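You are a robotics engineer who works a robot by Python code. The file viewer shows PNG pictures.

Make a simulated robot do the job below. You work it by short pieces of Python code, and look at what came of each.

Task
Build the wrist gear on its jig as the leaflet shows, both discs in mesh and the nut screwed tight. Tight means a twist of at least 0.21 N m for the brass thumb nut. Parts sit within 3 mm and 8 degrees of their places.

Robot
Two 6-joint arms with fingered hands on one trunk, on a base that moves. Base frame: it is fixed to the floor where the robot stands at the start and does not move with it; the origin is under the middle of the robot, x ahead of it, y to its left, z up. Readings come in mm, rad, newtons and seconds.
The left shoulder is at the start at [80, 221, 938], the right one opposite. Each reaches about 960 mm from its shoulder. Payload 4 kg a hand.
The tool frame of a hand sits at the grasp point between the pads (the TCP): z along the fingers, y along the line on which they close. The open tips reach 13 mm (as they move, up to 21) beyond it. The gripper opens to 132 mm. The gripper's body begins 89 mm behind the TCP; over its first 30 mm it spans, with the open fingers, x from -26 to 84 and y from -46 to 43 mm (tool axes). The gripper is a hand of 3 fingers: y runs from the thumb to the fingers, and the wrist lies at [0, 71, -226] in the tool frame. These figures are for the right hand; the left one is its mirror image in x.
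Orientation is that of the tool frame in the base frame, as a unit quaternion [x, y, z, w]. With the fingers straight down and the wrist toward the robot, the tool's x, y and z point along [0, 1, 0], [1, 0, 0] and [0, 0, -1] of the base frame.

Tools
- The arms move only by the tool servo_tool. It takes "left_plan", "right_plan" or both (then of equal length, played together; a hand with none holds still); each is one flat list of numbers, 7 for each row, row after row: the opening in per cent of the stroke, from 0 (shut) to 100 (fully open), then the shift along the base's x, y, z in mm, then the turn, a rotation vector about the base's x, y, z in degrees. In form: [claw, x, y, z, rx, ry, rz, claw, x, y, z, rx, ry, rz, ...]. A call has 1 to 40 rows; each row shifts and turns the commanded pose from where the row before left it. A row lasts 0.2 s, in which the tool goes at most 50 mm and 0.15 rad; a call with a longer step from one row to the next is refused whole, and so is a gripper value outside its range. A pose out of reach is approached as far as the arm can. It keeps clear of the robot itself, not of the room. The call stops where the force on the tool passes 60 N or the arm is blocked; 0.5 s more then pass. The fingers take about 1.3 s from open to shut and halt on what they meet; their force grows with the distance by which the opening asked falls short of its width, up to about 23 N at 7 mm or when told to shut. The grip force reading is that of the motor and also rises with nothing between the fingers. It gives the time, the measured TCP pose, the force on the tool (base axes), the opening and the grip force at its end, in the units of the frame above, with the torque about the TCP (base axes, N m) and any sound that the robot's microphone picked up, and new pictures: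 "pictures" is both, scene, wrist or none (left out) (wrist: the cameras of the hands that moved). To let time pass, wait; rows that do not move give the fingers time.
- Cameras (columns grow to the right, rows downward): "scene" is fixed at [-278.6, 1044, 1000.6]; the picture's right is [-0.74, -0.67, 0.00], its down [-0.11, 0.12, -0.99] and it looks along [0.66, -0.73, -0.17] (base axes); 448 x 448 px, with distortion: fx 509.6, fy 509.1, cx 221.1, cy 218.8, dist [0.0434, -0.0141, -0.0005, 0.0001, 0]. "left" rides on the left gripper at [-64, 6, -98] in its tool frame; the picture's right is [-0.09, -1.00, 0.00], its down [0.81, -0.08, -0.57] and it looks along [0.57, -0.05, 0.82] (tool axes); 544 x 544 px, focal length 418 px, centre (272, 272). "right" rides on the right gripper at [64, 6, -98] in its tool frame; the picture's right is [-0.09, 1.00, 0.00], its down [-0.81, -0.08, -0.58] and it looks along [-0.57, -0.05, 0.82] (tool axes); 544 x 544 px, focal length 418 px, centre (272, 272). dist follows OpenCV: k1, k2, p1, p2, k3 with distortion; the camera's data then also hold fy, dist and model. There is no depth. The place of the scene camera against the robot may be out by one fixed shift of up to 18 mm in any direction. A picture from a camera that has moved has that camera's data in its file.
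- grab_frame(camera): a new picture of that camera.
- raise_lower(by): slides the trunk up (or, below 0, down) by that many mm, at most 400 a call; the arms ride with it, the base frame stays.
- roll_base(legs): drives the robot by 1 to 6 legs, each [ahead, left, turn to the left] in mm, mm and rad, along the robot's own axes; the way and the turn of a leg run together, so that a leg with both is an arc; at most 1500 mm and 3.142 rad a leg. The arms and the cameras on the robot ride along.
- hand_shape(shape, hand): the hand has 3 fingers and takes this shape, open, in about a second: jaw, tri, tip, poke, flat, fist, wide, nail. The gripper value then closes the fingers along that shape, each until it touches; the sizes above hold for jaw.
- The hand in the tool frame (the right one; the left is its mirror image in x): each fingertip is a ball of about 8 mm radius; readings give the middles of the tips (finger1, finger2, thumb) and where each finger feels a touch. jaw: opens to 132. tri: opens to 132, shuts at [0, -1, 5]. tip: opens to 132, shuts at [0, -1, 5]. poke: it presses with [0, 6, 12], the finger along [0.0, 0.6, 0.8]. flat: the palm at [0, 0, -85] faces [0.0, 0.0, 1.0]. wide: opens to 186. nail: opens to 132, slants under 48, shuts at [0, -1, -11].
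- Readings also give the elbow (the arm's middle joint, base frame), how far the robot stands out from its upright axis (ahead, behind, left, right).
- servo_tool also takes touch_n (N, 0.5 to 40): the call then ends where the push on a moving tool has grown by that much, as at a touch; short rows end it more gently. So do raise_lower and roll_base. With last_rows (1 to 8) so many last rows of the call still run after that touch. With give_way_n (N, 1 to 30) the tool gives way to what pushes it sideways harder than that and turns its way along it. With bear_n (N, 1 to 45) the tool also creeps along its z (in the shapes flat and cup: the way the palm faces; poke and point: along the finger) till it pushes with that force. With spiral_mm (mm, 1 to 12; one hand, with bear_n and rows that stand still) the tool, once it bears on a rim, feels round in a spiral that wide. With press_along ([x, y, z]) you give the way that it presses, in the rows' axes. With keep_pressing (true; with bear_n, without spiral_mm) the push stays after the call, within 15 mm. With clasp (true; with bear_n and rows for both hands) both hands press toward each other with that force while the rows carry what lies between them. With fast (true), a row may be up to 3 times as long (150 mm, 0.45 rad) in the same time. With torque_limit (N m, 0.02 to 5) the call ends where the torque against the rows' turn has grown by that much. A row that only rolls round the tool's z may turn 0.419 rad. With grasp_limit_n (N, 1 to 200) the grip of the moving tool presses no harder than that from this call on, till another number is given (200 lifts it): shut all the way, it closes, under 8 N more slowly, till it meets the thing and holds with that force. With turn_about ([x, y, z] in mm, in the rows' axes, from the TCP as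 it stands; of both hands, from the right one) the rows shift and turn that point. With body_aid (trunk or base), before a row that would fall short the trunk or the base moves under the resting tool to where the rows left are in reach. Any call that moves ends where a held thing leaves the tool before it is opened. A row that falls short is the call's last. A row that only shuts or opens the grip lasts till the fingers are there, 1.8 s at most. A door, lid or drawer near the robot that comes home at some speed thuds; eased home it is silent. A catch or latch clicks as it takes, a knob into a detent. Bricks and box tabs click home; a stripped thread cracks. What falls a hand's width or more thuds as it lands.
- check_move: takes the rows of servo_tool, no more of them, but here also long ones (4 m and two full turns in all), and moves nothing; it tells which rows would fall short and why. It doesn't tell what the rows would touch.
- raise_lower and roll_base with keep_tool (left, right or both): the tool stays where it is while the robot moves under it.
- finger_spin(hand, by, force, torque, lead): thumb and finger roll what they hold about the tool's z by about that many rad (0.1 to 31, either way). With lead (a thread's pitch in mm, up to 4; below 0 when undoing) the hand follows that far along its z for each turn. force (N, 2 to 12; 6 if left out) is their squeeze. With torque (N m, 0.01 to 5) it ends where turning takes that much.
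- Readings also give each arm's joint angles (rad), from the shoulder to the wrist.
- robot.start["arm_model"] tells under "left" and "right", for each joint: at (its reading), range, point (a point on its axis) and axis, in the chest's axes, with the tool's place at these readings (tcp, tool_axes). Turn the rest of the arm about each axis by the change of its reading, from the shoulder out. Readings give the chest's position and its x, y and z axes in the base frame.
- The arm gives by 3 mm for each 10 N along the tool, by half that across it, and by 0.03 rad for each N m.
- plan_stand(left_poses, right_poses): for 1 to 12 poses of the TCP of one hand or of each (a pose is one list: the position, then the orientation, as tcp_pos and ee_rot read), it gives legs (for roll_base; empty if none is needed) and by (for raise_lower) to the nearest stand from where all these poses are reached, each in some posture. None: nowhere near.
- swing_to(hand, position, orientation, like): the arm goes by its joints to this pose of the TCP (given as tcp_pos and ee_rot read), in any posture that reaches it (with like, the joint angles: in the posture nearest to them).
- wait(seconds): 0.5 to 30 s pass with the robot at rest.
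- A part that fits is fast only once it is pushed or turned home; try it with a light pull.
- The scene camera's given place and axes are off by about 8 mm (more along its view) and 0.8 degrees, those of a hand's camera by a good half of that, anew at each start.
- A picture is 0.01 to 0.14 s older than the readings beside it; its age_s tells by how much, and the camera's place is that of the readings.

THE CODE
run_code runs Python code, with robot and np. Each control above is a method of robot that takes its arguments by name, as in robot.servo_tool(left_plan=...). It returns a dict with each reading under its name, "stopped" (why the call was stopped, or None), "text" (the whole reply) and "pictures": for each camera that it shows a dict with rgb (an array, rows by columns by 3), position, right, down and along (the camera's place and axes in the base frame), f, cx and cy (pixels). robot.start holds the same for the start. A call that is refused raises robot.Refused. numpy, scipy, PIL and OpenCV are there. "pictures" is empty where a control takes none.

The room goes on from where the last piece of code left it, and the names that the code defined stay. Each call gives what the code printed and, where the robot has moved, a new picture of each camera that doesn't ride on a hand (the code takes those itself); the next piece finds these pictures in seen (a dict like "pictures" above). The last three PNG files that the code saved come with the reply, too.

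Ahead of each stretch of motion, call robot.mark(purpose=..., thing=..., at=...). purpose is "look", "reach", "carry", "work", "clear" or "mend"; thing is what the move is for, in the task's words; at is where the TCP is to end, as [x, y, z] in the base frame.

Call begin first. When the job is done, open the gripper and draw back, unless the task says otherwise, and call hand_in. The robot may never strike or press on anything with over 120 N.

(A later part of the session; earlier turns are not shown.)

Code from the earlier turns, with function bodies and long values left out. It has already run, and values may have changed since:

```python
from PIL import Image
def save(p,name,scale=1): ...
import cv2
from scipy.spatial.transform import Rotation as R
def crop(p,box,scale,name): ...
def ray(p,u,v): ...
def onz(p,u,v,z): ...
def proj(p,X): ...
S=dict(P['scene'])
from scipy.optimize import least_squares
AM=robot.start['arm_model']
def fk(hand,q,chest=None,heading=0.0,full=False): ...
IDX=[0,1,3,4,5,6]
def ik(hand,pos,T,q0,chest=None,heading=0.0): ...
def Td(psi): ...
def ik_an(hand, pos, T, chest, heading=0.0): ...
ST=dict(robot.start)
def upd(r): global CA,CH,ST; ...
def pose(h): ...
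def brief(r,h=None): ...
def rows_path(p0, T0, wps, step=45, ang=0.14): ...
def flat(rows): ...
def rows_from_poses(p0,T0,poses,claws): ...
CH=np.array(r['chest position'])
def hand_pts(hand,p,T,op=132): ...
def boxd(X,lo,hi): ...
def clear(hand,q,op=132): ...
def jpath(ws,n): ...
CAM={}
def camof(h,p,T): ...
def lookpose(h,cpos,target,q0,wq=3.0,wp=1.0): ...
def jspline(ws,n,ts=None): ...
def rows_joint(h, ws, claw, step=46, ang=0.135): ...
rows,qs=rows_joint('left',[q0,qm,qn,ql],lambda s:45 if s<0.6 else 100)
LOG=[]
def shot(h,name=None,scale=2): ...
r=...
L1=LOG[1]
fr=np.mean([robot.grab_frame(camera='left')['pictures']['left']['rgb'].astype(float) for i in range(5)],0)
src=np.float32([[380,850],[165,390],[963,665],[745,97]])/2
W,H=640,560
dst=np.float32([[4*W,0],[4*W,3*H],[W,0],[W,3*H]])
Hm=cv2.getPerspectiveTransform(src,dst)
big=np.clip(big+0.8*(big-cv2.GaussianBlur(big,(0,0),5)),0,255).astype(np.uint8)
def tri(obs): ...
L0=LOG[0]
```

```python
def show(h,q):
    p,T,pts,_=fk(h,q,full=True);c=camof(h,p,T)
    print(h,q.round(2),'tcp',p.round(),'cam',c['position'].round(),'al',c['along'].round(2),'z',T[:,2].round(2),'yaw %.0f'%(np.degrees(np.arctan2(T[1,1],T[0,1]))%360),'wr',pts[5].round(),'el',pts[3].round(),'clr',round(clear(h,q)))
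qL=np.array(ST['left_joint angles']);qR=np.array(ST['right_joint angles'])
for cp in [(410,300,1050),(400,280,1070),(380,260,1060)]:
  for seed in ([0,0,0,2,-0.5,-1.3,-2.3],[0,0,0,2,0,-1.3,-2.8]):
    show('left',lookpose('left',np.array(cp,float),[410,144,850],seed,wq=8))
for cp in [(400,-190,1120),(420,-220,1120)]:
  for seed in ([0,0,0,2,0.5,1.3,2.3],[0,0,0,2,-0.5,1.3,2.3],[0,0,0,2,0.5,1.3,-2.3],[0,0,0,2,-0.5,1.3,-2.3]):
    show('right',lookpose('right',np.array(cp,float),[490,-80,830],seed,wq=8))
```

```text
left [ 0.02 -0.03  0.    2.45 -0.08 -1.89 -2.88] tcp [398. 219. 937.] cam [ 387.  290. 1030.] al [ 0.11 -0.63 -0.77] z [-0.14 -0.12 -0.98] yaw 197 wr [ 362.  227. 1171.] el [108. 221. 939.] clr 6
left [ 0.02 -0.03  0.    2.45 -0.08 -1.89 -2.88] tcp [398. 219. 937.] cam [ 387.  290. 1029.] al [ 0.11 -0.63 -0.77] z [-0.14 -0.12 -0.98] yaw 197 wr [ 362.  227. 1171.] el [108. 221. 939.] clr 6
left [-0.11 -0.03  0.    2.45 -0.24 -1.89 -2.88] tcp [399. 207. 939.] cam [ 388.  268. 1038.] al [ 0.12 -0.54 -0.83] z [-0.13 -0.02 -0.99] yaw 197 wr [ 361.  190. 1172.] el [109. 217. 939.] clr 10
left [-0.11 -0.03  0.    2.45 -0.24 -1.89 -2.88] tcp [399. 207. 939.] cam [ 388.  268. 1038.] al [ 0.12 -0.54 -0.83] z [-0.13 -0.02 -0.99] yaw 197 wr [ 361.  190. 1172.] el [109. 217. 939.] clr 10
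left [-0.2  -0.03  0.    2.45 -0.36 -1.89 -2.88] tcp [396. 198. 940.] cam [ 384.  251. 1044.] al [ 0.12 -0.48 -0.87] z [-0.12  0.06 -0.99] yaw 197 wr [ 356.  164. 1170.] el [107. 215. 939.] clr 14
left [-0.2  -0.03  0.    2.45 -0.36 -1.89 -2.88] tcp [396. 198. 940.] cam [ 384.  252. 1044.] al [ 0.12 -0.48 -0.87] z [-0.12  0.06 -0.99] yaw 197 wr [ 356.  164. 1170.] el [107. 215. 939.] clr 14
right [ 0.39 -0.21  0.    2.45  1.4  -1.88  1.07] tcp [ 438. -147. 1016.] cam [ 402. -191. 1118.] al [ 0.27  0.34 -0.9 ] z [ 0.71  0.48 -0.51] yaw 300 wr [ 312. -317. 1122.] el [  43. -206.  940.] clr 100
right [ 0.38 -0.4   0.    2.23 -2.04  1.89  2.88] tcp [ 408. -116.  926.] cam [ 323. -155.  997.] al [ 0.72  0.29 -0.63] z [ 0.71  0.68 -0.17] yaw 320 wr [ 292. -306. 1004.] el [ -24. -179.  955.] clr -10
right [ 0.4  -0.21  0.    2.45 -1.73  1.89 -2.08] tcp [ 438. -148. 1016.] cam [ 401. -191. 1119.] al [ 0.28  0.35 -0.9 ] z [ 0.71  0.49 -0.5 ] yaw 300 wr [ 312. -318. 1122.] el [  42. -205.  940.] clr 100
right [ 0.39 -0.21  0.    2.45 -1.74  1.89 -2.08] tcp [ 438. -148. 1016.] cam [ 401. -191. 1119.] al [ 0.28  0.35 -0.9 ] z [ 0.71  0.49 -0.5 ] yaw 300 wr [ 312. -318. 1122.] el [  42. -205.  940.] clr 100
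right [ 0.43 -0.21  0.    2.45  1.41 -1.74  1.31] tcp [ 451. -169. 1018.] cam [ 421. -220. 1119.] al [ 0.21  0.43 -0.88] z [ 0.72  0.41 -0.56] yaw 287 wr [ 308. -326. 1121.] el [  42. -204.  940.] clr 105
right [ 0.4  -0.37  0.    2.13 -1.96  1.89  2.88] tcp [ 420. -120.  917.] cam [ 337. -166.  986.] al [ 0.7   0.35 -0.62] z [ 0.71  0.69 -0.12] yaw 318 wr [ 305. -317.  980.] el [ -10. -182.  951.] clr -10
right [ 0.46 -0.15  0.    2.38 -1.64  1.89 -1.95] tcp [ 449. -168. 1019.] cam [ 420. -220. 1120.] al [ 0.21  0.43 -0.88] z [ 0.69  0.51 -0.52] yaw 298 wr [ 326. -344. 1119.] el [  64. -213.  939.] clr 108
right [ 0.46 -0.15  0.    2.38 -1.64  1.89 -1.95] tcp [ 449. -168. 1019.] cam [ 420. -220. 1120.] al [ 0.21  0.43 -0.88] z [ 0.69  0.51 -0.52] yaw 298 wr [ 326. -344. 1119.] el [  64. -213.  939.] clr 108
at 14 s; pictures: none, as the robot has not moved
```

```python
for p in [(450,-100,830),(450,-100,960),(480,-120,1000),(410,144,850),(410,144,950),(745,-170,822)]:
    for psi in [120,140,160,175]:
        s=ik_an('right',p,Td(psi),CH)
        if s: show('right',s[0])
        else: print(p,psi,'no')
for cp in [(480,380,1020),(520,350,1040),(560,300,1050),(440,400,1000)]:
  for seed in ([0,0,0,2,0.5,-1.3,-2.3],[0,0,0,2,0,-1.3,-2.8]):
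    show('left',lookpose('left',np.array(cp,float),[410,144,850],seed,wq=8))
```

```text
right [-0.5   0.05  0.    1.97  2.4   1.89  1.26] tcp [ 450. -100.  830.] cam [ 393. -125.  929.] al [ 0.52  0.24 -0.82] z [ 0.  0. -1.] yaw 120 wr [ 415.  -39. 1056.] el [ 129. -194.  942.] clr -23
right [-0.49 -0.01  0.    2.04  2.5   1.69  0.99] tcp [ 450. -100.  830.] cam [ 405. -143.  929.] al [ 0.41  0.4  -0.82] z [ 0.  0. -1.] yaw 140 wr [ 396.  -55. 1056.] el [ 109. -206.  940.] clr -23
right [-0.45 -0.07  0.    2.09  2.66  1.51  0.7 ] tcp [ 450. -100.  830.] cam [ 422. -156.  929.] al [ 0.25  0.52 -0.82] z [ 0.  0. -1.] yaw 160 wr [ 384.  -76. 1056.] el [  92. -216.  938.] clr -23
right [-0.4  -0.1   0.    2.12  2.83  1.4   0.44] tcp [ 450. -100.  830.] cam [ 438. -161.  929.] al [ 0.1   0.57 -0.82] z [ 0.  0. -1.] yaw 175 wr [ 380.  -94. 1056.] el [  82. -220.  938.] clr -23
(450, -100, 960) 120 no
right [-0.49  0.18  0.    2.25  2.43  2.    0.73] tcp [ 450. -100.  960.] cam [ 405. -143. 1059.] al [ 0.41  0.4  -0.82] z [ 0. -0. -1.] yaw 140 wr [ 396.  -55. 1186.] el [ 172. -173.  953.] clr 40
right [-0.45  0.13  0.    2.31  2.64  1.87  0.5 ] tcp [ 450. -100.  960.] cam [ 422. -156. 1059.] al [ 0.25  0.52 -0.82] z [ 0.  0. -1.] yaw 160 wr [ 384.  -76. 1186.] el [ 159. -184.  948.] clr 40
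right [-0.4   0.11  0.    2.34  2.83  1.8   0.31] tcp [ 450. -100.  960.] cam [ 438. -161. 1059.] al [ 0.1   0.57 -0.82] z [ 0.  0. -1.] yaw 175 wr [ 380.  -94. 1186.] el [ 152. -191.  946.] clr 40
(480, -120, 1000) 120 no
(480, -120, 1000) 140 no
right [-0.36  0.26  0.    2.29  2.68  1.94  0.4 ] tcp [ 480. -120. 1000.] cam [ 452. -176. 1099.] al [ 0.25  0.52 -0.82] z [ 0. -0. -1.] yaw 160 wr [ 414.  -96. 1226.] el [ 205. -174.  963.] clr 80
right [-0.31  0.24  0.    2.32 -0.27 -1.89 -2.91] tcp [ 480. -120. 1000.] cam [ 468. -181. 1099.] al [ 0.1   0.57 -0.82] z [ 0.  0. -1.] yaw 175 wr [ 410. -114. 1226.] el [ 201. -182.  960.] clr 80
(410, 144, 850) 120 no
right [-0.98  0.35  0.    1.62  2.39  1.94  1.38] tcp [410. 144. 850.] cam [365. 101. 949.] al [ 0.41  0.4  -0.82] z [ 0.  0. -1.] yaw 140 wr [ 356.  189. 1076.] el [172. -84. 976.] clr -22
right [-0.98  0.29  0.    1.71  2.46  1.75  1.11] tcp [410. 144. 850.] cam [382.  88. 949.] al [ 0.25  0.52 -0.82] z [ 0.  0. -1.] yaw 160 wr [ 344.  168. 1076.] el [ 161. -102.  967.] clr -22
right [-0.96  0.25  0.    1.77  2.55  1.62  0.9 ] tcp [410. 144. 850.] cam [398.  83. 949.] al [ 0.1   0.57 -0.82] z [ 0.  0. -1.] yaw 175 wr [ 340.  150. 1076.] el [ 154. -116.  961.] clr -22
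(410, 144, 950) 120 no
(410, 144, 950) 140 no
right [-0.98  0.41  0.    1.86  2.41  1.95  0.93] tcp [410. 144. 950.] cam [ 382.   88. 1049.] al [ 0.25  0.52 -0.82] z [ 0.  0. -1.] yaw 160 wr [ 344.  168. 1176.] el [183. -70. 986.] clr 30
right [-0.96  0.37  0.    1.92  2.53  1.84  0.74] tcp [410. 144. 950.] cam [ 398.   83. 1049.] al [ 0.1   0.57 -0.82] z [ 0.  0. -1.] yaw 175 wr [ 340.  150. 1176.] el [178. -81. 979.] clr 30
right [-0.18  0.81  0.    0.76  2.47  1.35  1.3 ] tcp [ 745. -170.  822.] cam [ 688. -195.  921.] al [ 0.52  0.24 -0.82] z [ 0.  0. -1.] yaw 120 wr [ 710. -109. 1048.] el [ 373. -169. 1084.] clr -10
right [-0.16  0.72  0.    0.94  2.6   1.21  0.94] tcp [ 745. -170.  822.] cam [ 700. -213.  921.] al [ 0.41  0.4  -0.82] z [ 0.  0. -1.] yaw 140 wr [ 691. -125. 1048.] el [ 351. -178. 1057.] clr -10
right [-0.13  0.66  0.    1.04  2.8   1.08  0.54] tcp [ 745. -170.  822.] cam [ 717. -226.  921.] al [ 0.25  0.52 -0.82] z [ 0.  0. -1.] yaw 160 wr [ 679. -146. 1048.] el [ 337. -189. 1042.] clr -10
right [-0.1   0.64  0.    1.08 -0.14 -1.03 -2.93] tcp [ 745. -170.  822.] cam [ 733. -231.  921.] al [ 0.1   0.57 -0.82] z [ 0.  0. -1.] yaw 175 wr [ 675. -164. 1048.] el [ 332. -197. 1036.] clr -10
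left [ 0.32  0.03  0.    2.24  0.34 -1.89 -2.88] tcp [415. 244. 912.] cam [411. 341. 978.] al [ 0.05 -0.84 -0.54] z [-0.22 -0.42 -0.88] yaw 192 wr [ 400.  325. 1134.] el [128. 236. 942.] clr -10
left [ 0.32  0.03  0.    2.24  0.34 -1.89 -2.88] tcp [415. 244. 912.] cam [411. 341. 978.] al [ 0.05 -0.84 -0.54] z [-0.22 -0.42 -0.88] yaw 192 wr [ 399.  325. 1134.] el [128. 236. 942.] clr -10
left [ 0.19  0.05  0.    2.24  0.22 -1.89 -2.88] tcp [422. 223. 910.] cam [423. 314. 985.] al [ 0.01 -0.79 -0.61] z [-0.25 -0.33 -0.91] yaw 191 wr [ 412.  285. 1138.] el [134. 231. 942.] clr -10
left [ 0.19  0.05  0.    2.24  0.22 -1.89 -2.88] tcp [422. 223. 910.] cam [423. 313. 985.] al [ 0.01 -0.79 -0.61] z [-0.25 -0.33 -0.91] yaw 191 wr [ 412.  285. 1138.] el [134. 231. 942.] clr -10
left [ 0.02  0.06  0.    2.22  0.05 -1.89 -2.88] tcp [425. 196. 901.] cam [434. 276. 986.] al [-0.05 -0.7  -0.71] z [-0.29 -0.2  -0.94] yaw 191 wr [ 425.  228. 1135.] el [139. 222. 943.] clr -10
left [ 0.02  0.06  0.    2.22  0.05 -1.89 -2.88] tcp [425. 196. 901.] cam [434. 276. 986.] al [-0.05 -0.7  -0.71] z [-0.29 -0.2  -0.94] yaw 191 wr [ 425.  228. 1135.] el [139. 222. 943.] clr -10
left [ 0.43  0.02  0.    2.24  0.43 -1.89 -2.88] tcp [405. 263. 913.] cam [395. 364. 971.] al [ 0.1  -0.87 -0.48] z [-0.19 -0.5  -0.85] yaw 194 wr [ 383.  359. 1128.] el [120. 239. 941.] clr -10
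left [ 0.43  0.02  0.    2.24  0.43 -1.89 -2.88] tcp [405. 263. 913.] cam [395. 364. 971.] al [ 0.1  -0.87 -0.48] z [-0.19 -0.5  -0.85] yaw 194 wr [ 383.  359. 1128.] el [120. 239. 941.] clr -10
at 14 s; pictures: none, as the robot has not moved
```

```python
rng=np.random.default_rng(0)
for cp in [(470,400,1020),(560,380,1030)]:
  seen_=[]
  for k in range(14):
    seed=np.array([0.3,0.2,0,2,rng.uniform(-1.5,1.8),rng.uniform(-1.8,-0.5),rng.uniform(-2.8,1)])
    q=lookpose('left',np.array(cp,float),[410,144,850],seed,wq=3)
    if all(np.abs(q-s).max()>0.3 for s in seen_): seen_.append(q);show('left',q)
qR1=ik('right',np.array([470,-120,1000.]),R.from_euler('y',-8,degrees=True).as_matrix()@Td(160),[-0.36,0.26,0,2.29,2.68,1.94,0.4])[0]
rowsR,qs=rows_joint('right',[qR,qR1],100)
for q in qs[::2]: show('right',q)
```

```text
left [ 0.38  0.03  0.    2.24  0.39 -1.89 -2.88] tcp [412. 256. 915.] cam [404. 355. 978.] al [ 0.09 -0.86 -0.51] z [-0.2  -0.46 -0.87] yaw 194 wr [ 391.  344. 1134.] el [126. 239. 941.] clr -10
left [-0.42 -0.2   0.    1.26 -2.74 -1.89  1.04] tcp [393.  96. 956.] cam [410. 144. 850.] al [-0.18 -0.4   0.9 ] z [ 0.42 -0.39  0.82] yaw 272 wr [302. 122. 739.] el [ 46. 236. 940.] clr -51
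left [ 0.79  0.05  0.    1.95  1.69 -1.89  1.94] tcp [451. 305. 954.] cam [ 470.  400. 1020.] al [-0.19 -0.82 -0.54] z [ 0.37 -0.65 -0.66] yaw 111 wr [ 349.  495. 1051.] el [121. 262. 943.] clr -10
left [ 0.75  0.05  0.    2.08 -1.7   1.8  -0.92] tcp [450. 305. 954.] cam [ 470.  400. 1020.] al [-0.19 -0.82 -0.54] z [ 0.28 -0.54 -0.79] yaw 132 wr [ 348.  470. 1090.] el [121. 258. 942.] clr -10
left [ 0.28  0.08  0.    2.15  0.35 -1.89 -2.88] tcp [430. 232. 904.] cam [434. 330. 968.] al [-0.01 -0.85 -0.52] z [-0.28 -0.43 -0.86] yaw 189 wr [ 428.  319. 1124.] el [145. 239. 944.] clr -13
left [ 0.56  0.28  0.    1.89  1.28 -1.89  2.38] tcp [503. 296. 959.] cam [ 549.  381. 1025.] al [-0.41 -0.74 -0.54] z [ 0.03 -0.49 -0.87] yaw 129 wr [ 455.  457. 1125.] el [198. 294. 965.] clr 5
left [ 0.56  0.28  0.    1.89 -1.86  1.89 -0.75] tcp [503. 296. 959.] cam [ 549.  381. 1025.] al [-0.41 -0.74 -0.54] z [ 0.03 -0.49 -0.87] yaw 130 wr [ 455.  456. 1126.] el [198. 294. 965.] clr 5
right [-0.07  1.3   0.    2.25  0.06  1.99  0.05] tcp [ 269. -222. 1358.] cam [ 274. -153. 1453.] al [-0.03 -0.62 -0.78] z [-0.04 -0.06 -1.  ] yaw 6 wr [ 348. -201. 1580.] el [ 450. -193. 1252.] clr 284
right [-0.1   1.2   0.    2.26  0.29  1.97  0.08] tcp [ 280. -255. 1341.] cam [ 276. -176. 1427.] al [ 0.05 -0.71 -0.7 ] z [-0.1  -0.19 -0.98] yaw 17 wr [ 369. -191. 1551.] el [ 441. -184. 1215.] clr 246
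right [-0.13  1.1   0.    2.28  0.52  1.96  0.12] tcp [ 300. -285. 1326.] cam [ 284. -199. 1404.] al [ 0.16 -0.75 -0.64] z [-0.11 -0.32 -0.94] yaw 29 wr [ 386. -180. 1520.] el [ 428. -175. 1178.] clr 209
right [-0.16  0.99  0.    2.29  0.76  1.94  0.15] tcp [ 331. -309. 1308.] cam [ 299. -222. 1380.] al [ 0.31 -0.75 -0.58] z [-0.09 -0.42 -0.9 ] yaw 43 wr [ 400. -168. 1486.] el [ 410. -167. 1142.] clr 172
right [-0.19  0.89  0.    2.3   0.98  1.93  0.19] tcp [ 367. -322. 1289.] cam [ 319. -240. 1358.] al [ 0.44 -0.7  -0.56] z [-0.03 -0.5  -0.87] yaw 57 wr [ 409. -157. 1452.] el [ 389. -161. 1109.] clr 139
right [-0.22  0.79  0.    2.31  1.21  1.91  0.23] tcp [ 405. -324. 1264.] cam [ 343. -253. 1332.] al [ 0.57 -0.6  -0.56] z [ 0.04 -0.53 -0.84] yaw 72 wr [ 415. -146. 1418.] el [ 365. -157. 1078.] clr 108
right [-0.25  0.68  0.    2.33  1.45  1.9   0.26] tcp [ 445. -313. 1230.] cam [ 370. -258. 1302.] al [ 0.67 -0.45 -0.59] z [ 0.13 -0.53 -0.84] yaw 89 wr [ 417. -134. 1382.] el [ 337. -155. 1048.] clr 80
right [-0.28  0.58  0.    2.34  1.68  1.88  0.3 ] tcp [ 476. -291. 1192.] cam [ 395. -256. 1269.] al [ 0.72 -0.27 -0.63] z [ 0.2  -0.48 -0.85] yaw 105 wr [ 415. -124. 1348.] el [ 308. -155. 1023.] clr 64
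right [-0.31  0.47  0.    2.35  1.92  1.87  0.34] tcp [ 499. -256. 1146.] cam [ 417. -245. 1229.] al [ 0.72 -0.06 -0.69] z [ 0.25 -0.39 -0.88] yaw 121 wr [ 409. -114. 1313.] el [ 275. -158.  999.] clr 63
right [-0.34  0.37  0.    2.37  2.16  1.85  0.37] tcp [ 506. -213. 1096.] cam [ 432. -226. 1185.] al [ 0.66  0.15 -0.74] z [ 0.26 -0.27 -0.93] yaw 135 wr [ 400. -106. 1278.] el [ 240. -164.  979.] clr 78
right [-0.37  0.27  0.    2.38  2.38  1.84  0.41] tcp [ 498. -169. 1048.] cam [ 436. -204. 1141.] al [ 0.54  0.34 -0.77] z [ 0.23 -0.14 -0.96] yaw 148 wr [ 388. -100. 1246.] el [ 206. -172.  963.] clr 103
right [-0.4   0.16  0.    2.39  2.62  1.82  0.45] tcp [ 470. -120. 1000.] cam [ 429. -176. 1094.] al [ 0.36  0.52 -0.78] z [ 0.14  0.   -0.99] yaw 160 wr [ 373.  -96. 1214.] el [ 169. -183.  951.] clr 70
at 14 s; pictures: none, as the robot has not moved
```

```python
CH0=CH.copy()
for dz in [70,170]:
  CH=CH0+[0,0,dz];print(dz)
  for cp in [(400,400,1020),(430,380,1050),(330,380,1020),(560,380,1030)]:
    show('left',lookpose('left',np.array(cp,float),[410,144,850],[0.3,0,0,2,0.3,-1.5,-2.6],wq=3))
CH=CH0.copy()
```

```text
70
left [ 0.43  0.01  0.    2.13  0.27 -1.89 -2.88] tcp [394. 287. 942.] cam [ 385.  383. 1009.] al [ 0.11 -0.83 -0.55] z [-0.27 -0.46 -0.84] yaw 202 wr [ 397.  367. 1164.] el [ 118.  238. 1011.] clr -10
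left [ 0.3   0.02  0.    2.18  0.15 -1.89 -2.88] tcp [405. 268. 951.] cam [ 401.  356. 1028.] al [ 0.06 -0.76 -0.64] z [-0.29 -0.34 -0.89] yaw 201 wr [ 410.  322. 1181.] el [ 124.  234. 1011.] clr 2
left [ 0.5  -0.11  0.    2.29  0.23 -1.88 -2.78] tcp [358. 289. 951.] cam [ 330.  380. 1020.] al [ 0.27 -0.78 -0.56] z [-0.17 -0.49 -0.86] yaw 213 wr [ 343.  364. 1175.] el [  79.  220. 1008.] clr 1
left [ 0.22  0.15  0.    1.88  0.18 -1.89 -2.88] tcp [442. 243. 917.] cam [457. 335. 987.] al [-0.11 -0.8  -0.59] z [-0.45 -0.36 -0.81] yaw 195 wr [ 486.  309. 1139.] el [ 171.  240. 1020.] clr -14
170
left [ 0.43  0.07  0.    1.77  0.18 -1.79 -2.88] tcp [400. 303. 953.] cam [ 400.  400. 1020.] al [ 0.03 -0.83 -0.55] z [-0.42 -0.49 -0.76] yaw 208 wr [ 446.  389. 1169.] el [ 138.  247. 1114.] clr -10
left [ 0.31  0.12  0.    1.78  0.06 -1.85 -2.88] tcp [419. 292. 973.] cam [ 430.  380. 1050.] al [-0.06 -0.76 -0.65] z [-0.49 -0.36 -0.79] yaw 208 wr [ 480.  347. 1195.] el [ 160.  246. 1118.] clr 9
left [ 0.49 -0.14  0.    2.01  0.18 -1.69 -2.74] tcp [358. 289. 952.] cam [ 330.  380. 1020.] al [ 0.27 -0.78 -0.56] z [-0.23 -0.54 -0.81] yaw 220 wr [ 364.  373. 1173.] el [  66.  213. 1109.] clr -7
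left [ 0.19  0.69  0.    0.72 -0.11 -1.84 -2.88] tcp [503. 299. 967.] cam [ 560.  380. 1030.] al [-0.45 -0.71 -0.54] z [-0.85 -0.27 -0.46] yaw 225 wr [ 670.  334. 1131.] el [ 344.  271. 1222.] clr -10
at 14 s; pictures: none, as the robot has not moved
```

```python
def fitpose(h,fun,q0,m=0.06,wq=1):
    rg=np.array(AM[h]['range'])[IDX]; lo=rg[:,0]+m; hi=rg[:,1]-m
    def f(x):
        q=np.zeros(7);q[IDX]=x;p,T=fk(h,q);return np.r_[fun(p,T,camof(h,p,T)),wq*(x-np.array(q0)[IDX])]
    s=least_squares(f,np.clip(np.array(q0)[IDX],lo+.01,hi-.01),bounds=(lo,hi));q=np.zeros(7);q[IDX]=s.x;return q
def fun(p,T,c):
    uv=proj(c,[410,144,850])[0]
    return np.r_[0.3*(p[0]-400),3*min(p[1]-320,0),0.3*(p[1]-320),3*min(p[2]-935,0),0.2*(uv-272)]
for seed in ([0.5,-0.1,0,2.3,0.3,-1.8,-2.7],):
    qL1=fitpose('left',fun,seed);show('left',qL1);print(proj(camof('left',*fk('left',qL1)),[[410,144,850],[340,144,830],[480,144,830],[410,144,900]]))
rowsL,qsL=rows_joint('left',[qL,np.array([0.1,0.1,0,2.3,-0.5,-1.88,-2.2]),qL1],100)
for q in qsL[::2]: show('left',q)
print(len(rowsL),len(rowsR))
```

```text
left [ 0.64  0.06  0.    2.24  0.56 -1.95 -2.94] tcp [391. 320. 935.] cam [373. 423. 988.] al [ 0.17 -0.89 -0.43] z [-0.12 -0.54 -0.83] yaw 196 wr [ 353.  424. 1144.] el [129. 257. 943.] clr -6
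[[252.41214169 257.6710132 ]
 [178.23020838 192.61495744]
 [339.23115209 276.749265  ]
 [226.56807245 316.6820287 ]]
left [-0.47  0.25  0.    2.24 -1.05 -1.84 -1.96] tcp [ 541.  134. 1032.] cam [ 438.  147. 1088.] al [ 0.89 -0.11 -0.44] z [ 0.5   0.07 -0.86] yaw 252 wr [ 407.   53. 1209.] el [195. 162. 961.] clr 77
left [-0.24  0.17  0.    2.27 -0.87 -1.85 -2.02] tcp [525. 214. 995.] cam [ 430.  224. 1062.] al [ 0.83 -0.09 -0.55] z [ 0.38  0.04 -0.92] yaw 254 wr [ 420.  137. 1192.] el [180. 196. 953.] clr 59
left [ 0.05  0.11  0.    2.3  -0.56 -1.88 -2.17] tcp [487. 280. 954.] cam [ 405.  304. 1034.] al [ 0.73 -0.2  -0.66] z [ 0.22 -0.11 -0.97] yaw 252 wr [ 415.  237. 1175.] el [158. 224. 946.] clr 33
left [ 0.29  0.08  0.    2.3  -0.22 -1.9  -2.36] tcp [453. 307. 935.] cam [ 385.  358. 1016.] al [ 0.61 -0.43 -0.66] z [ 0.1  -0.3  -0.95] yaw 242 wr [ 399.  314. 1165.] el [146. 240. 945.] clr 0
left [ 0.44  0.07  0.    2.28  0.07 -1.92 -2.57] tcp [426. 314. 930.] cam [ 374.  389. 1004.] al [ 0.47 -0.64 -0.6 ] z [-0.   -0.43 -0.9 ] yaw 228 wr [ 382.  362. 1158.] el [138. 247. 944.] clr -10
left [ 0.55  0.06  0.    2.26  0.32 -1.93 -2.75] tcp [406. 317. 931.] cam [371. 409. 995.] al [ 0.33 -0.79 -0.52] z [-0.07 -0.5  -0.86] yaw 212 wr [ 367.  395. 1151.] el [132. 252. 943.] clr -10
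left [ 0.64  0.06  0.    2.24  0.56 -1.95 -2.94] tcp [391. 320. 935.] cam [373. 423. 988.] al [ 0.17 -0.89 -0.43] z [-0.12 -0.54 -0.83] yaw 196 wr [ 353.  424. 1144.] el [129. 257. 943.] clr -6
13 23
at 14 s; pictures: none, as the robot has not moved
```

```python
def pad(a,b):
    n=max(len(a),len(b))
    return a+[[a[-1][0],0,0,0,0,0,0]]*(n-len(a)), b+[[b[-1][0],0,0,0,0,0,0]]*(n-len(b))
a,b=pad(rowsL,rowsR)
c=robot.check_move(left_plan=flat(a),right_plan=flat(b))['text'];print(c)
if c.startswith('every'):
    robot.mark(purpose='reach',thing='red ring, passing over the parts tray',at=[470,-120,1000])
    r=upd(robot.servo_tool(left_plan=flat(a),right_plan=flat(b)));brief(r)
    shot('left','a.png');shot('right','b.png')
```

```text
every row is in reach
left fingertips at the last pose, as now bent (base frame): [[317.0, 309.0, 948.0], [326.0, 290.0, 960.0], [458.0, 339.0, 910.0]]
right fingertips at the last pose, as now bent (base frame): [[397.0, -107.0, 985.0], [405.0, -84.0, 987.0], [539.0, -147.0, 1006.0]]
t 20.2 stopped None
  left pos [389.9 320.8 935.9] yaw 195.9 z [-0.118 -0.547 -0.829] F [-0.7, -0.3, 0.0] M [0.01, 0.02, -0.01] open 131.6 gf 0.1 q [ 0.65  0.06  0.    2.25  0.57 -1.95 -2.94]
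  right pos [ 468.6 -121.2 1000.1] yaw 159.7 z [ 0.136 -0.003 -0.991] F [0.5, 0.1, 0.4] M [0.03, -0.05, -0.01] open 131.9 gf 0.0 q [-0.4   0.16  0.    2.4   2.62  1.83  0.44]
shot 2 left [371.2 425.3 989.5] [ 0.17 -0.89 -0.42]
shot 3 right [ 427.2 -179.9 1093.5] [ 0.36  0.52 -0.78]
at 20 s; pictures: scene, a.png, b.png
```

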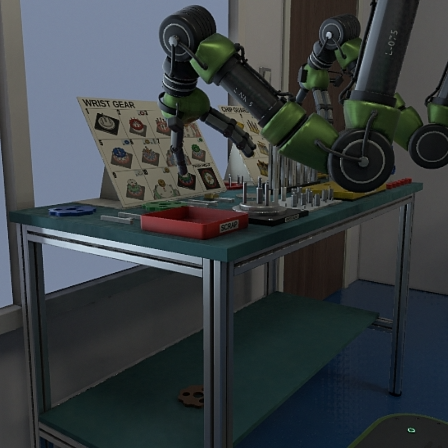

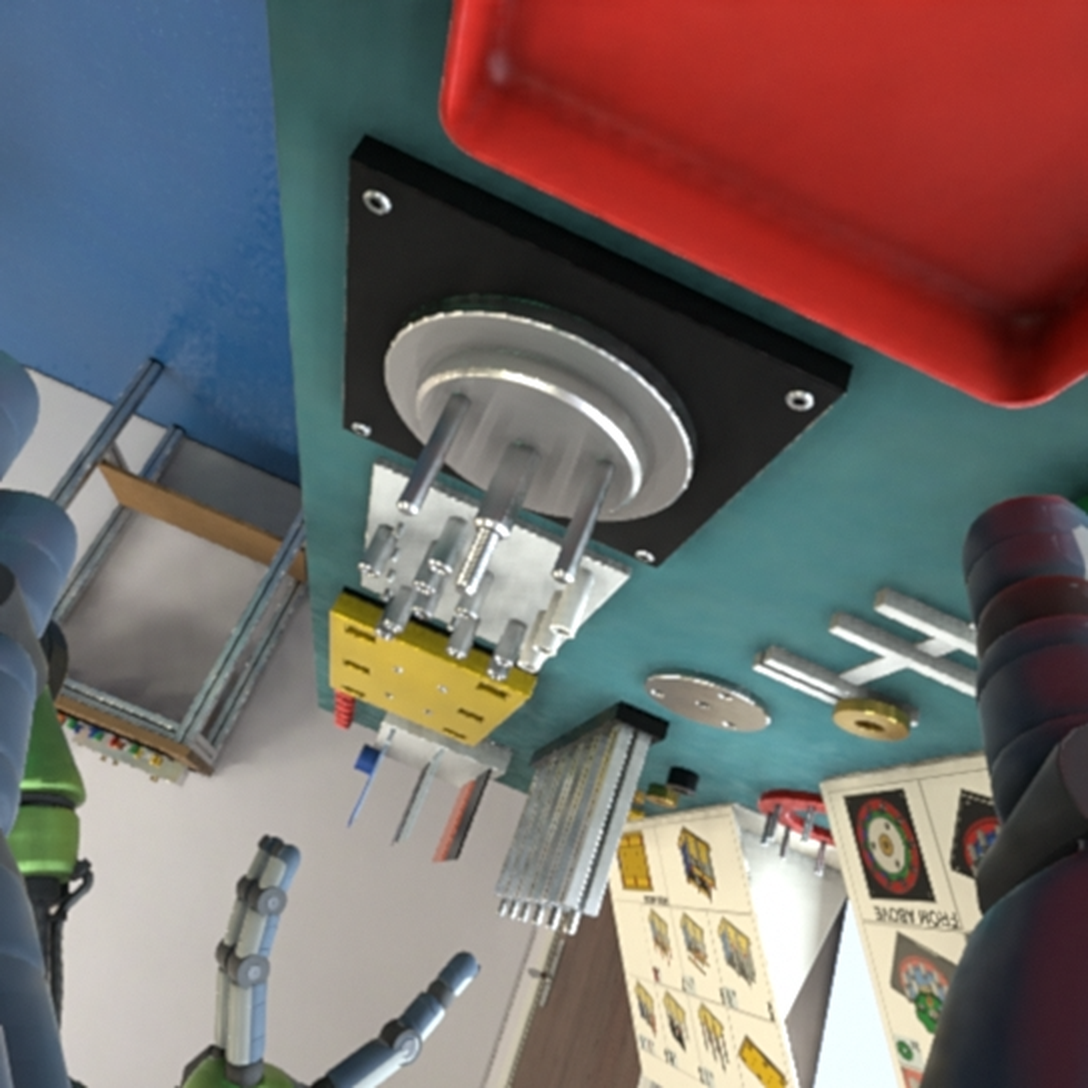

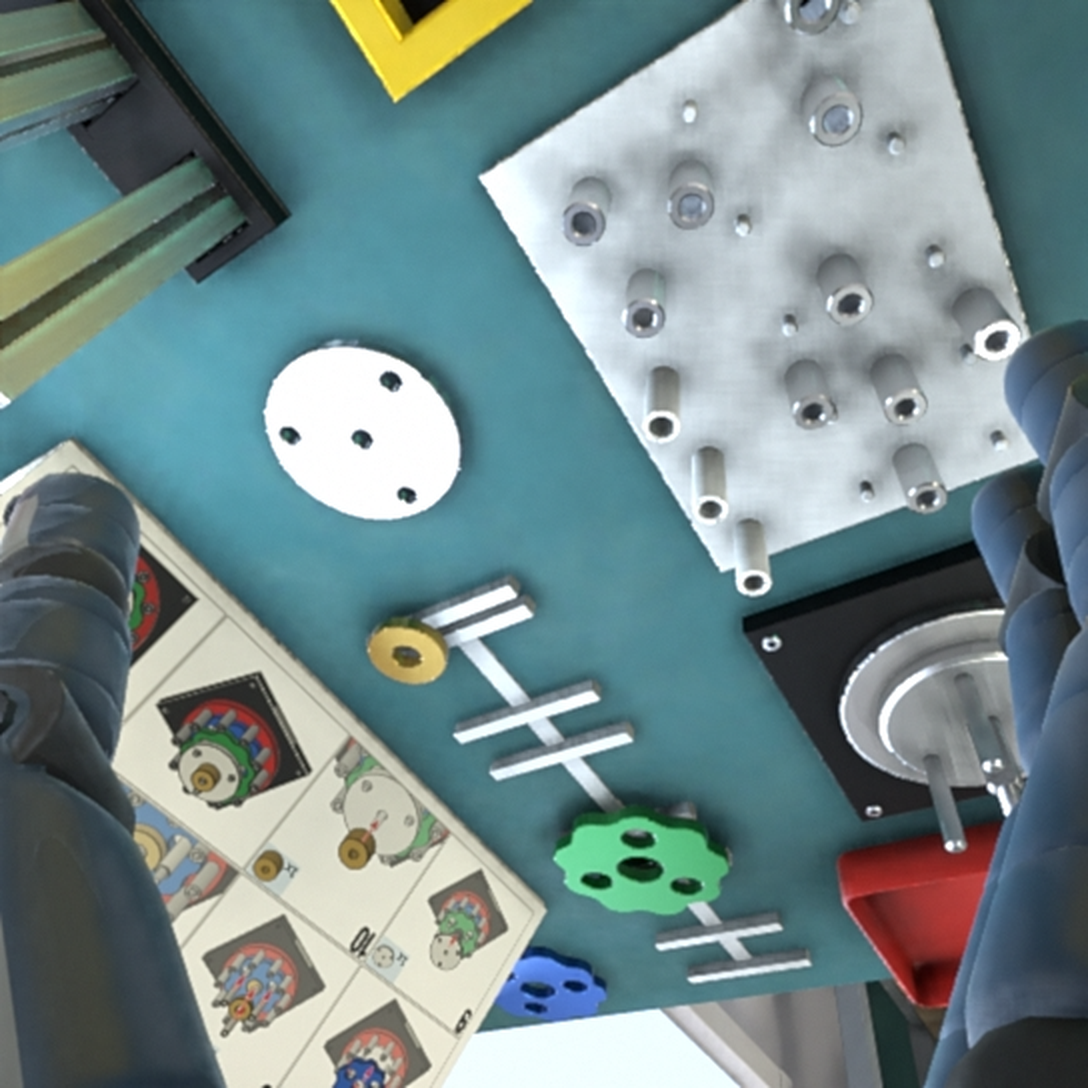

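```python
def mount(c):
    T=c['T'];return T.T@(c['position']-c['tcp']),T.T@np.array([c['right'],c['down'],c['along']]).T
for c in LOG:
    t,M=mount(c);print(c['hand'],t.round(2),np.degrees(R.from_matrix(CAM[c['hand']]['M'].T@M).as_rotvec()).round(2))
for k in range(3):
    r=robot.grab_frame(camera='right');print(r['pictures']['right']['position'],r['pictures']['right']['along'])
print(r['text'])
def avgshot(h,n=4,name=None,scale=2):
    c=shot(h); fr=[c['rgb'].astype(float)]+[robot.grab_frame(camera=h)['pictures'][h]['rgb'].astype(float) for i in range(n-1)]
    c['rgb']=np.mean(fr,0).round().astype(np.uint8)
    if name: save(c,name,scale)
    return c
def zoom(c,box,scale,name,gain=1.0,marks=None,rot=False):
    a=np.clip(c['rgb'].astype(float)*gain,0,255).astype(np.uint8)
    im=Image.fromarray(a).crop(box); im=np.array(im.resize((int(im.width*scale),int(im.height*scale)),Image.BICUBIC))
    if marks is not None:
        for u,v in marks:
            if abs(u)<5000 and abs(v)<5000: cv2.circle(im,(int(round((u+.5-box[0])*scale-.5)),int(round((v+.5-box[1])*scale-.5))),2,(255,0,255),-1)
    Image.fromarray(im).save(name); return im
zoom(LOG[2],(160,50,440,350),4,'a.png');zoom(LOG[2],(280,320,480,460),6,'b.png');zoom(LOG[3],(360,250,544,440),6,'c.png')
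```

```text
left [-63.09   5.05 -99.07] [-0.08 -0.25 -0.02]
left [-64.59   5.37 -97.78] [-0.06 -0.36  0.02]
left [-65.06   6.02 -99.37] [-0.09 -0.16  0.07]
right [ 65.11   6.29 -98.  ] [ 0.01 -0.03  0.05]
[ 427.2 -179.9 1093.5] [ 0.3575  0.5162 -0.7783]
[ 427.2 -179.9 1093.5] [ 0.3575  0.5162 -0.7783]
[ 427.2 -179.9 1093.5] [ 0.3575  0.5162 -0.7783]
taken
at 20 s; pictures: a.png, b.png, c.png
```

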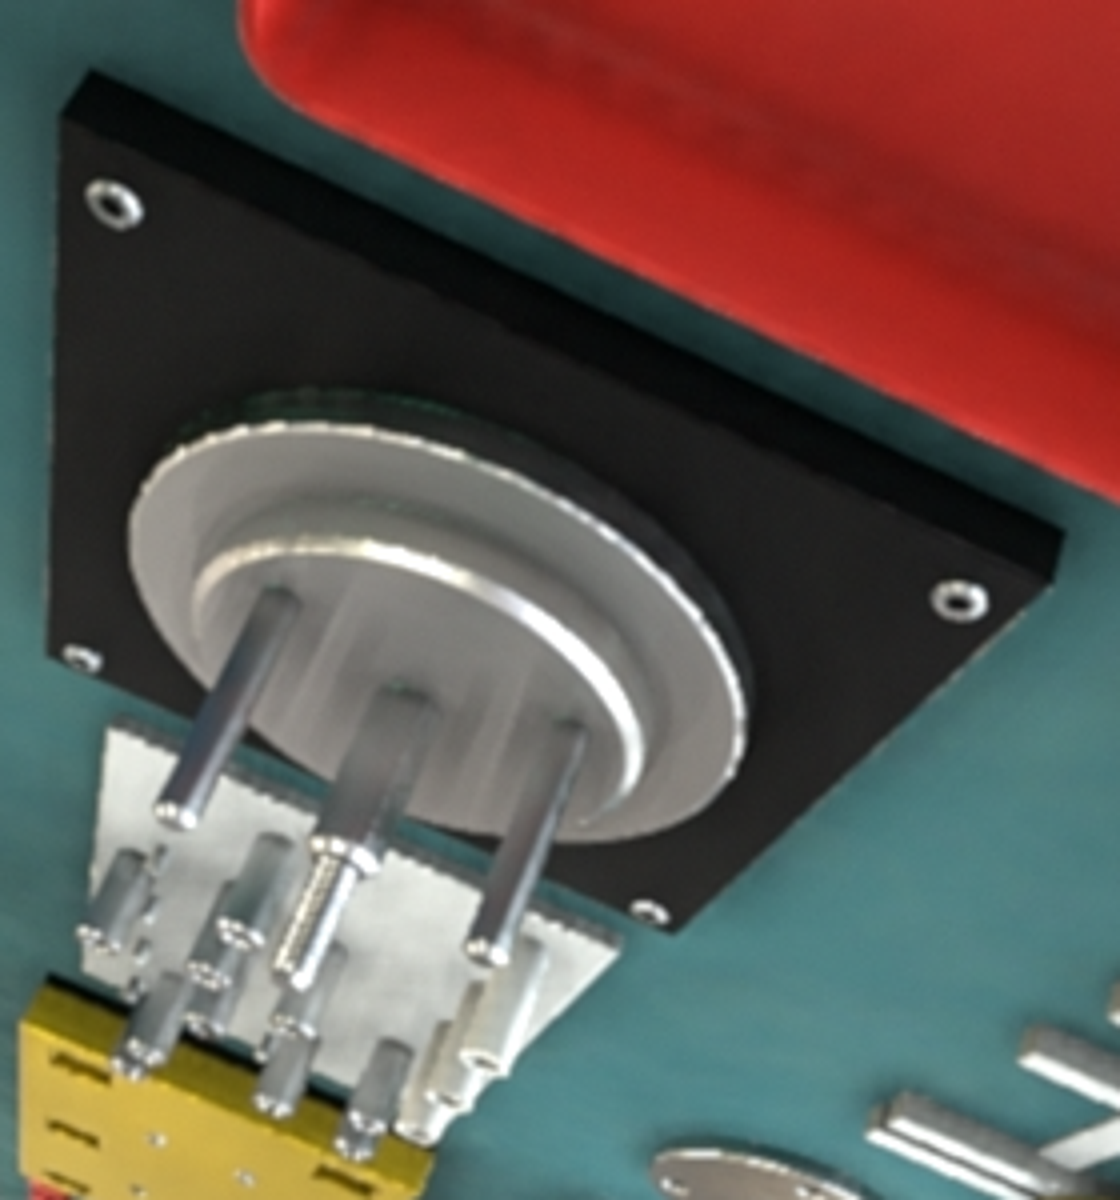

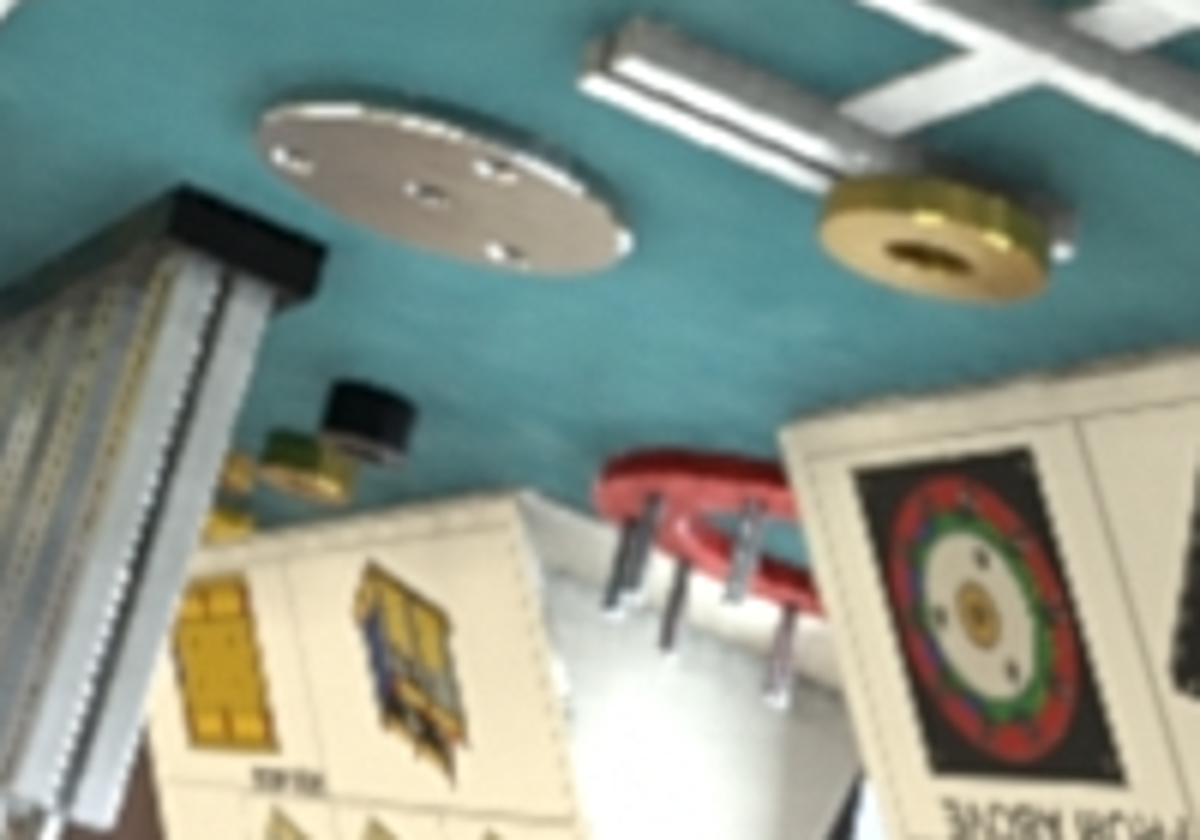

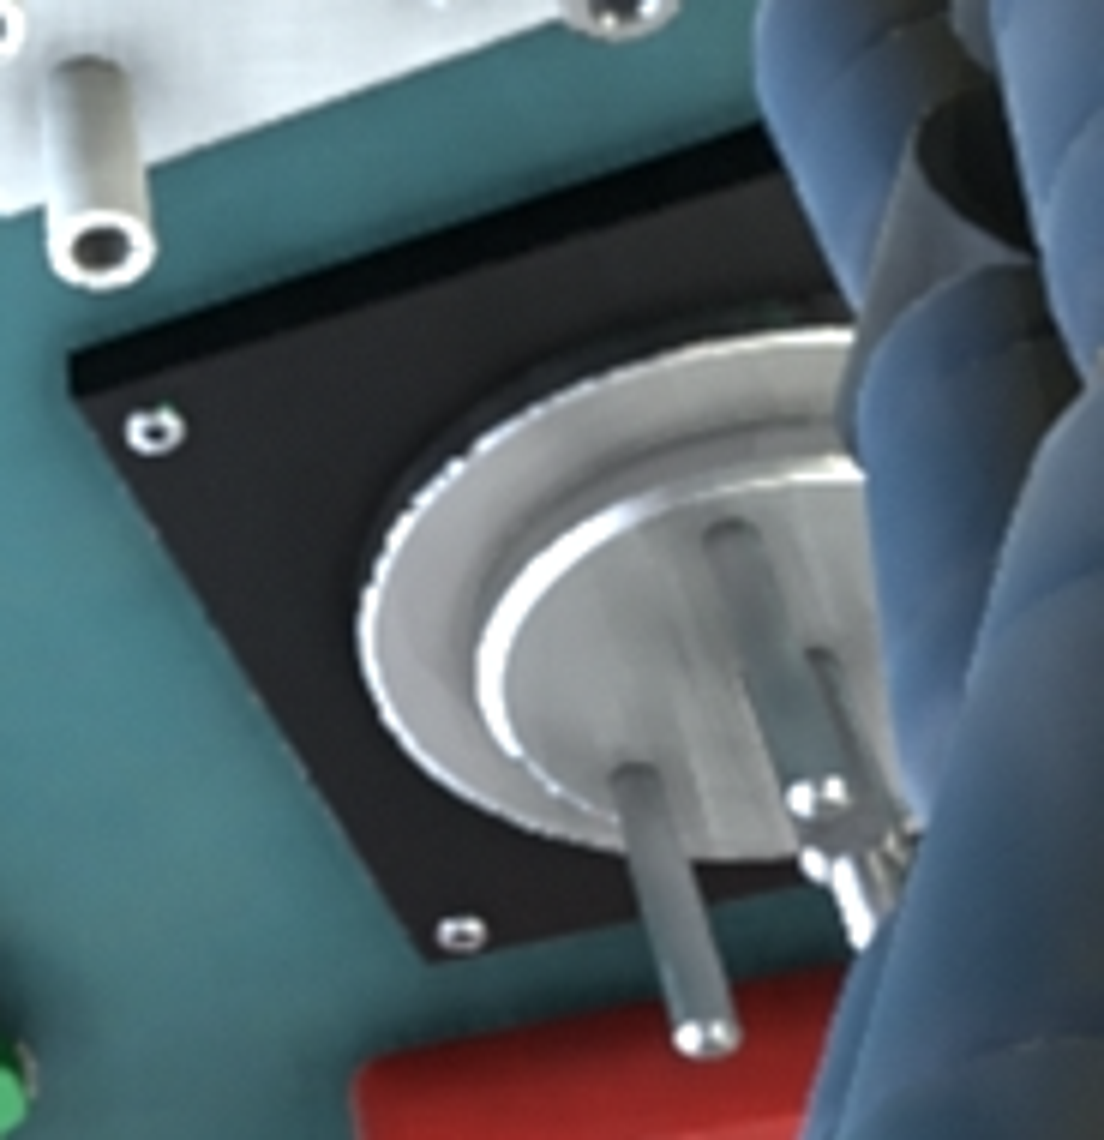

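```python
def zoom(c,box,scale,name=None,gain=1.0,marks=None,col=(255,0,255),rad=2):
    a=np.clip(c['rgb'].astype(float)*gain,0,255).astype(np.uint8)
    box=tuple(int(round(b)) for b in box)
    im=Image.fromarray(a).crop(box); im=np.array(im.resize((int(im.width*scale),int(im.height*scale)),Image.BICUBIC))
    if marks is not None:
        for u,v in marks:
            if abs(u)<5000 and abs(v)<5000: cv2.circle(im,(int(round((u-box[0])*scale-.5)),int(round((v-box[1])*scale-.5))),rad,col,-1)
    if name: Image.fromarray(im).save(name)
    return im
OBS=[]
def ob(i,d,box=(0,0),s=2,w=1.0):
    for n,(u,v) in d.items(): OBS.append((i,n,box[0]+u/s,box[1]+v/s,w))
ob(2,dict(sA=(115,204),sB=(959,600),sC=(650,913),sD=(81,659),P1=(486,950),P2=(177,812),jB=(1054,580),jC=(671,934),jB0=(1065,533),slv1=(482,1060)),(160,50),4)
ob(3,dict(sC=(155,431),sB=(462,933),P1=(706,1037),jC=(72,398),jB=(430,966),jC0=(70,352),slv1=(100,249)),(360,250),6)
ob(2,dict(cov=(428,194),spc=(928,259),lfR=(780,430)),(280,320),6)
ob(3,dict(cov=(361,438),spc=(406,654),lfR=(70,440),lfL=(546,908),blue=(537,990),n10=(361,942),n9=(463,1022),nut10=(357,851),nut11=(204,779)))
ob(1,dict(cov=(12,155),spc=(354,137),lfR=(150,382),n9=(1046,170),n10=(793,285),nut10=(671,256),nut11=(483,391),nut12=(281,421)))
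ob(2,dict(nut12=(886,847)))
ob(0,dict(lfL=(165,292),blue=(366,365),n9=(155,488)))
CAL={'left':np.zeros(6),'right':np.zeros(6)}
def corr(c,cal=None,dp=None):
    if 'hand' not in c: return c
    cal=CAL[c['hand']] if cal is None else cal
    M=np.array([c['right'],c['down'],c['along']]).T; U,_,V=np.linalg.svd(M);M=U@V
    pos=c['position']+M@cal[:3]; M=M@R.from_rotvec(np.radians(cal[3:])).as_matrix()
    if dp is not None: pos=pos+dp[:3]; M=R.from_rotvec(np.radians(dp[3:])).as_matrix()@M
    d=dict(c);d.update(position=pos,right=M[:,0],down=M[:,1],along=M[:,2]);return d
PT={};DP={}
def BA(extra=None,verbose=True):
    global PT,DP
    cnt={}
    for o in OBS: cnt.setdefault(o[1],set()).add(o[0])
    names=[n for n in cnt if len(cnt[n])>1]; obs=[o for o in OBS if o[1] in names]; shots=sorted({o[0] for o in obs})
    X0=[tri([(corr(LOG[o[0]]),o[2],o[3]) for o in obs if o[1]==n])[0] for n in names]
    x0=np.r_[CAL['left'],CAL['right'],np.zeros(6*len(shots)),np.ravel(X0)]
    by={i:[o for o in obs if o[0]==i] for i in shots}; ni={n:k for k,n in enumerate(names)}
    def f(x,det=False):
        cal={'left':x[:6],'right':x[6:12]};dp=x[12:12+6*len(shots)].reshape(-1,6);X=x[12+6*len(shots):].reshape(-1,3);res=[];dd=[]
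        for k,i in enumerate(shots):
            c=corr(LOG[i],cal[LOG[i]['hand']],dp[k]);oo=by[i]
            e=proj(c,X[[ni[o[1]] for o in oo]])-np.array([o[2:4] for o in oo]);res.append((e*np.array([o[4] for o in oo])[:,None]/0.5).ravel())
            dd+=[(i,o[1],ee.round(1)) for o,ee in zip(oo,e)]
        if det: return dd
        res+=[x[:6]/[3,3,3,.4,.4,.4],x[6:12]/[3,3,3,.4,.4,.4],(dp/[.5,.5,.5,.1,.1,.1]).ravel()]
        if extra: res.append(extra(cal,{n:X[k] for n,k in ni.items()}))
        return np.concatenate(res)
    s=least_squares(f,x0,loss='soft_l1',f_scale=2)
    CAL['left']=s.x[:6];CAL['right']=s.x[6:12];DP={i:s.x[12+6*k:18+6*k] for k,i in enumerate(shots)}
    PT={n:s.x[12+6*len(shots):].reshape(-1,3)[k] for n,k in ni.items()}
    sd=np.sqrt(np.diag(np.linalg.inv(s.jac.T@s.jac)))
    print('cal',CAL['left'].round(2),CAL['right'].round(2),'\nsd',sd[:12].round(2),'cost',s.cost)
    print('big',[d for d in f(s.x,True) if np.abs(d[2]).max()>1.0])
    if verbose:
        for n in names: print(n,PT[n].round(1))
def C(i): return corr(LOG[i],None,DP.get(i if i>=0 else len(LOG)+i))
BA()
```

```text
cal [ 4.47 -4.1   1.54 -0.33  0.15  0.17] [-0.71  2.27 -4.53 -0.11 -0.12 -0.26] 
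sd [1.88 3.08 1.14 0.21 0.29 0.14 2.25 2.4  2.78 0.23 0.28 0.25] cost 14.402897910241702
big []
sB [468.6 238.  811.8]
sC [484.7  99.5 811.7]
P1 [432.7 180.1 874.2]
jB [476.7 249.6 809.9]
jC [494.6  90.7 809.5]
slv1 [476.2  38.1 839. ]
cov [612.3 -64.1 805.1]
spc [655.3  48.3 814.3]
lfR [ 742.9 -111.8  802.4]
lfL [702.5 308.1 802.6]
blue [758.3 411.  806.4]
n10 [756.9 194.5 878.2]
n9 [744.8 297.3 879.2]
nut10 [742.  150.2 850.3]
nut11 [761.5  50.1 867.7]
nut12 [759.6 -52.  842.4]
at 20 s; pictures: none, as the robot has not moved
```

```python
NOM={'left':np.array([-64,6,-98.]),'right':np.array([64,6,-98.])}
def toolcam(h,cal=None):
    # camera in the tool frame (calibrated)
    cs=[mount(c) for c in LOG if c.get('hand')==h]+[(CAM[h]['t'],CAM[h]['M'])]
    t=np.mean([c[0] for c in cs],0);M=R.from_matrix(np.array([c[1] for c in cs])).mean().as_matrix()
    return corr(dict(hand=h,position=t,right=M[:,0],down=M[:,1],along=M[:,2],f=418.4,cx=272.,cy=272.),cal)
def sphere_out(c,X,r,n=48):
    d=np.array(X)-c['position'];D=np.linalg.norm(d);d/=D;a=np.cross(d,[0.3,0.5,0.8]);a/=np.linalg.norm(a);b=np.cross(d,a)
    t=np.linspace(0,2*np.pi,n,endpoint=False)[:,None]
    return proj(c,c['position']+d*np.sqrt(D*D-r*r)+r*(np.cos(t)*a+np.sin(t)*b))
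ims=[]
for i,h in [(2,'left'),(3,'right')]:
    tc=toolcam(h);print(tc['position'],ST[h+'_fingertips'])
    mk=np.concatenate([sphere_out(tc,X,8) for X in ST[h+'_fingertips']])
    ims.append(np.concatenate([zoom(LOG[i],(0,150,90,320),5,marks=mk,gain=1.3),zoom(LOG[i],(454,150,544,320),5,marks=mk,gain=1.3)],1))
Image.fromarray(ims[0]).save('a.png');Image.fromarray(ims[1]).save('b.png')
p,T=pose('right');mk=np.concatenate([sphere_out(C(2),p+T@np.array(X),8,16) for X in ST['right_fingertips']])
zoom(LOG[2],(100,400,260,520),7,'c.png',marks=mk)
```

```text
[-66.98999068   1.29388407 -94.99773421] [[-12.5, 73.7, 5.2], [11.8, 74.2, 5.7], [-0.7, -74.8, 3.6]]
[  64.49287295    5.94352863 -103.41342826] [[12.3, 74.2, 4.5], [-11.5, 73.7, 5.0], [-0.1, -74.5, 4.0]]
at 20 s; pictures: a.png, b.png, c.png
```

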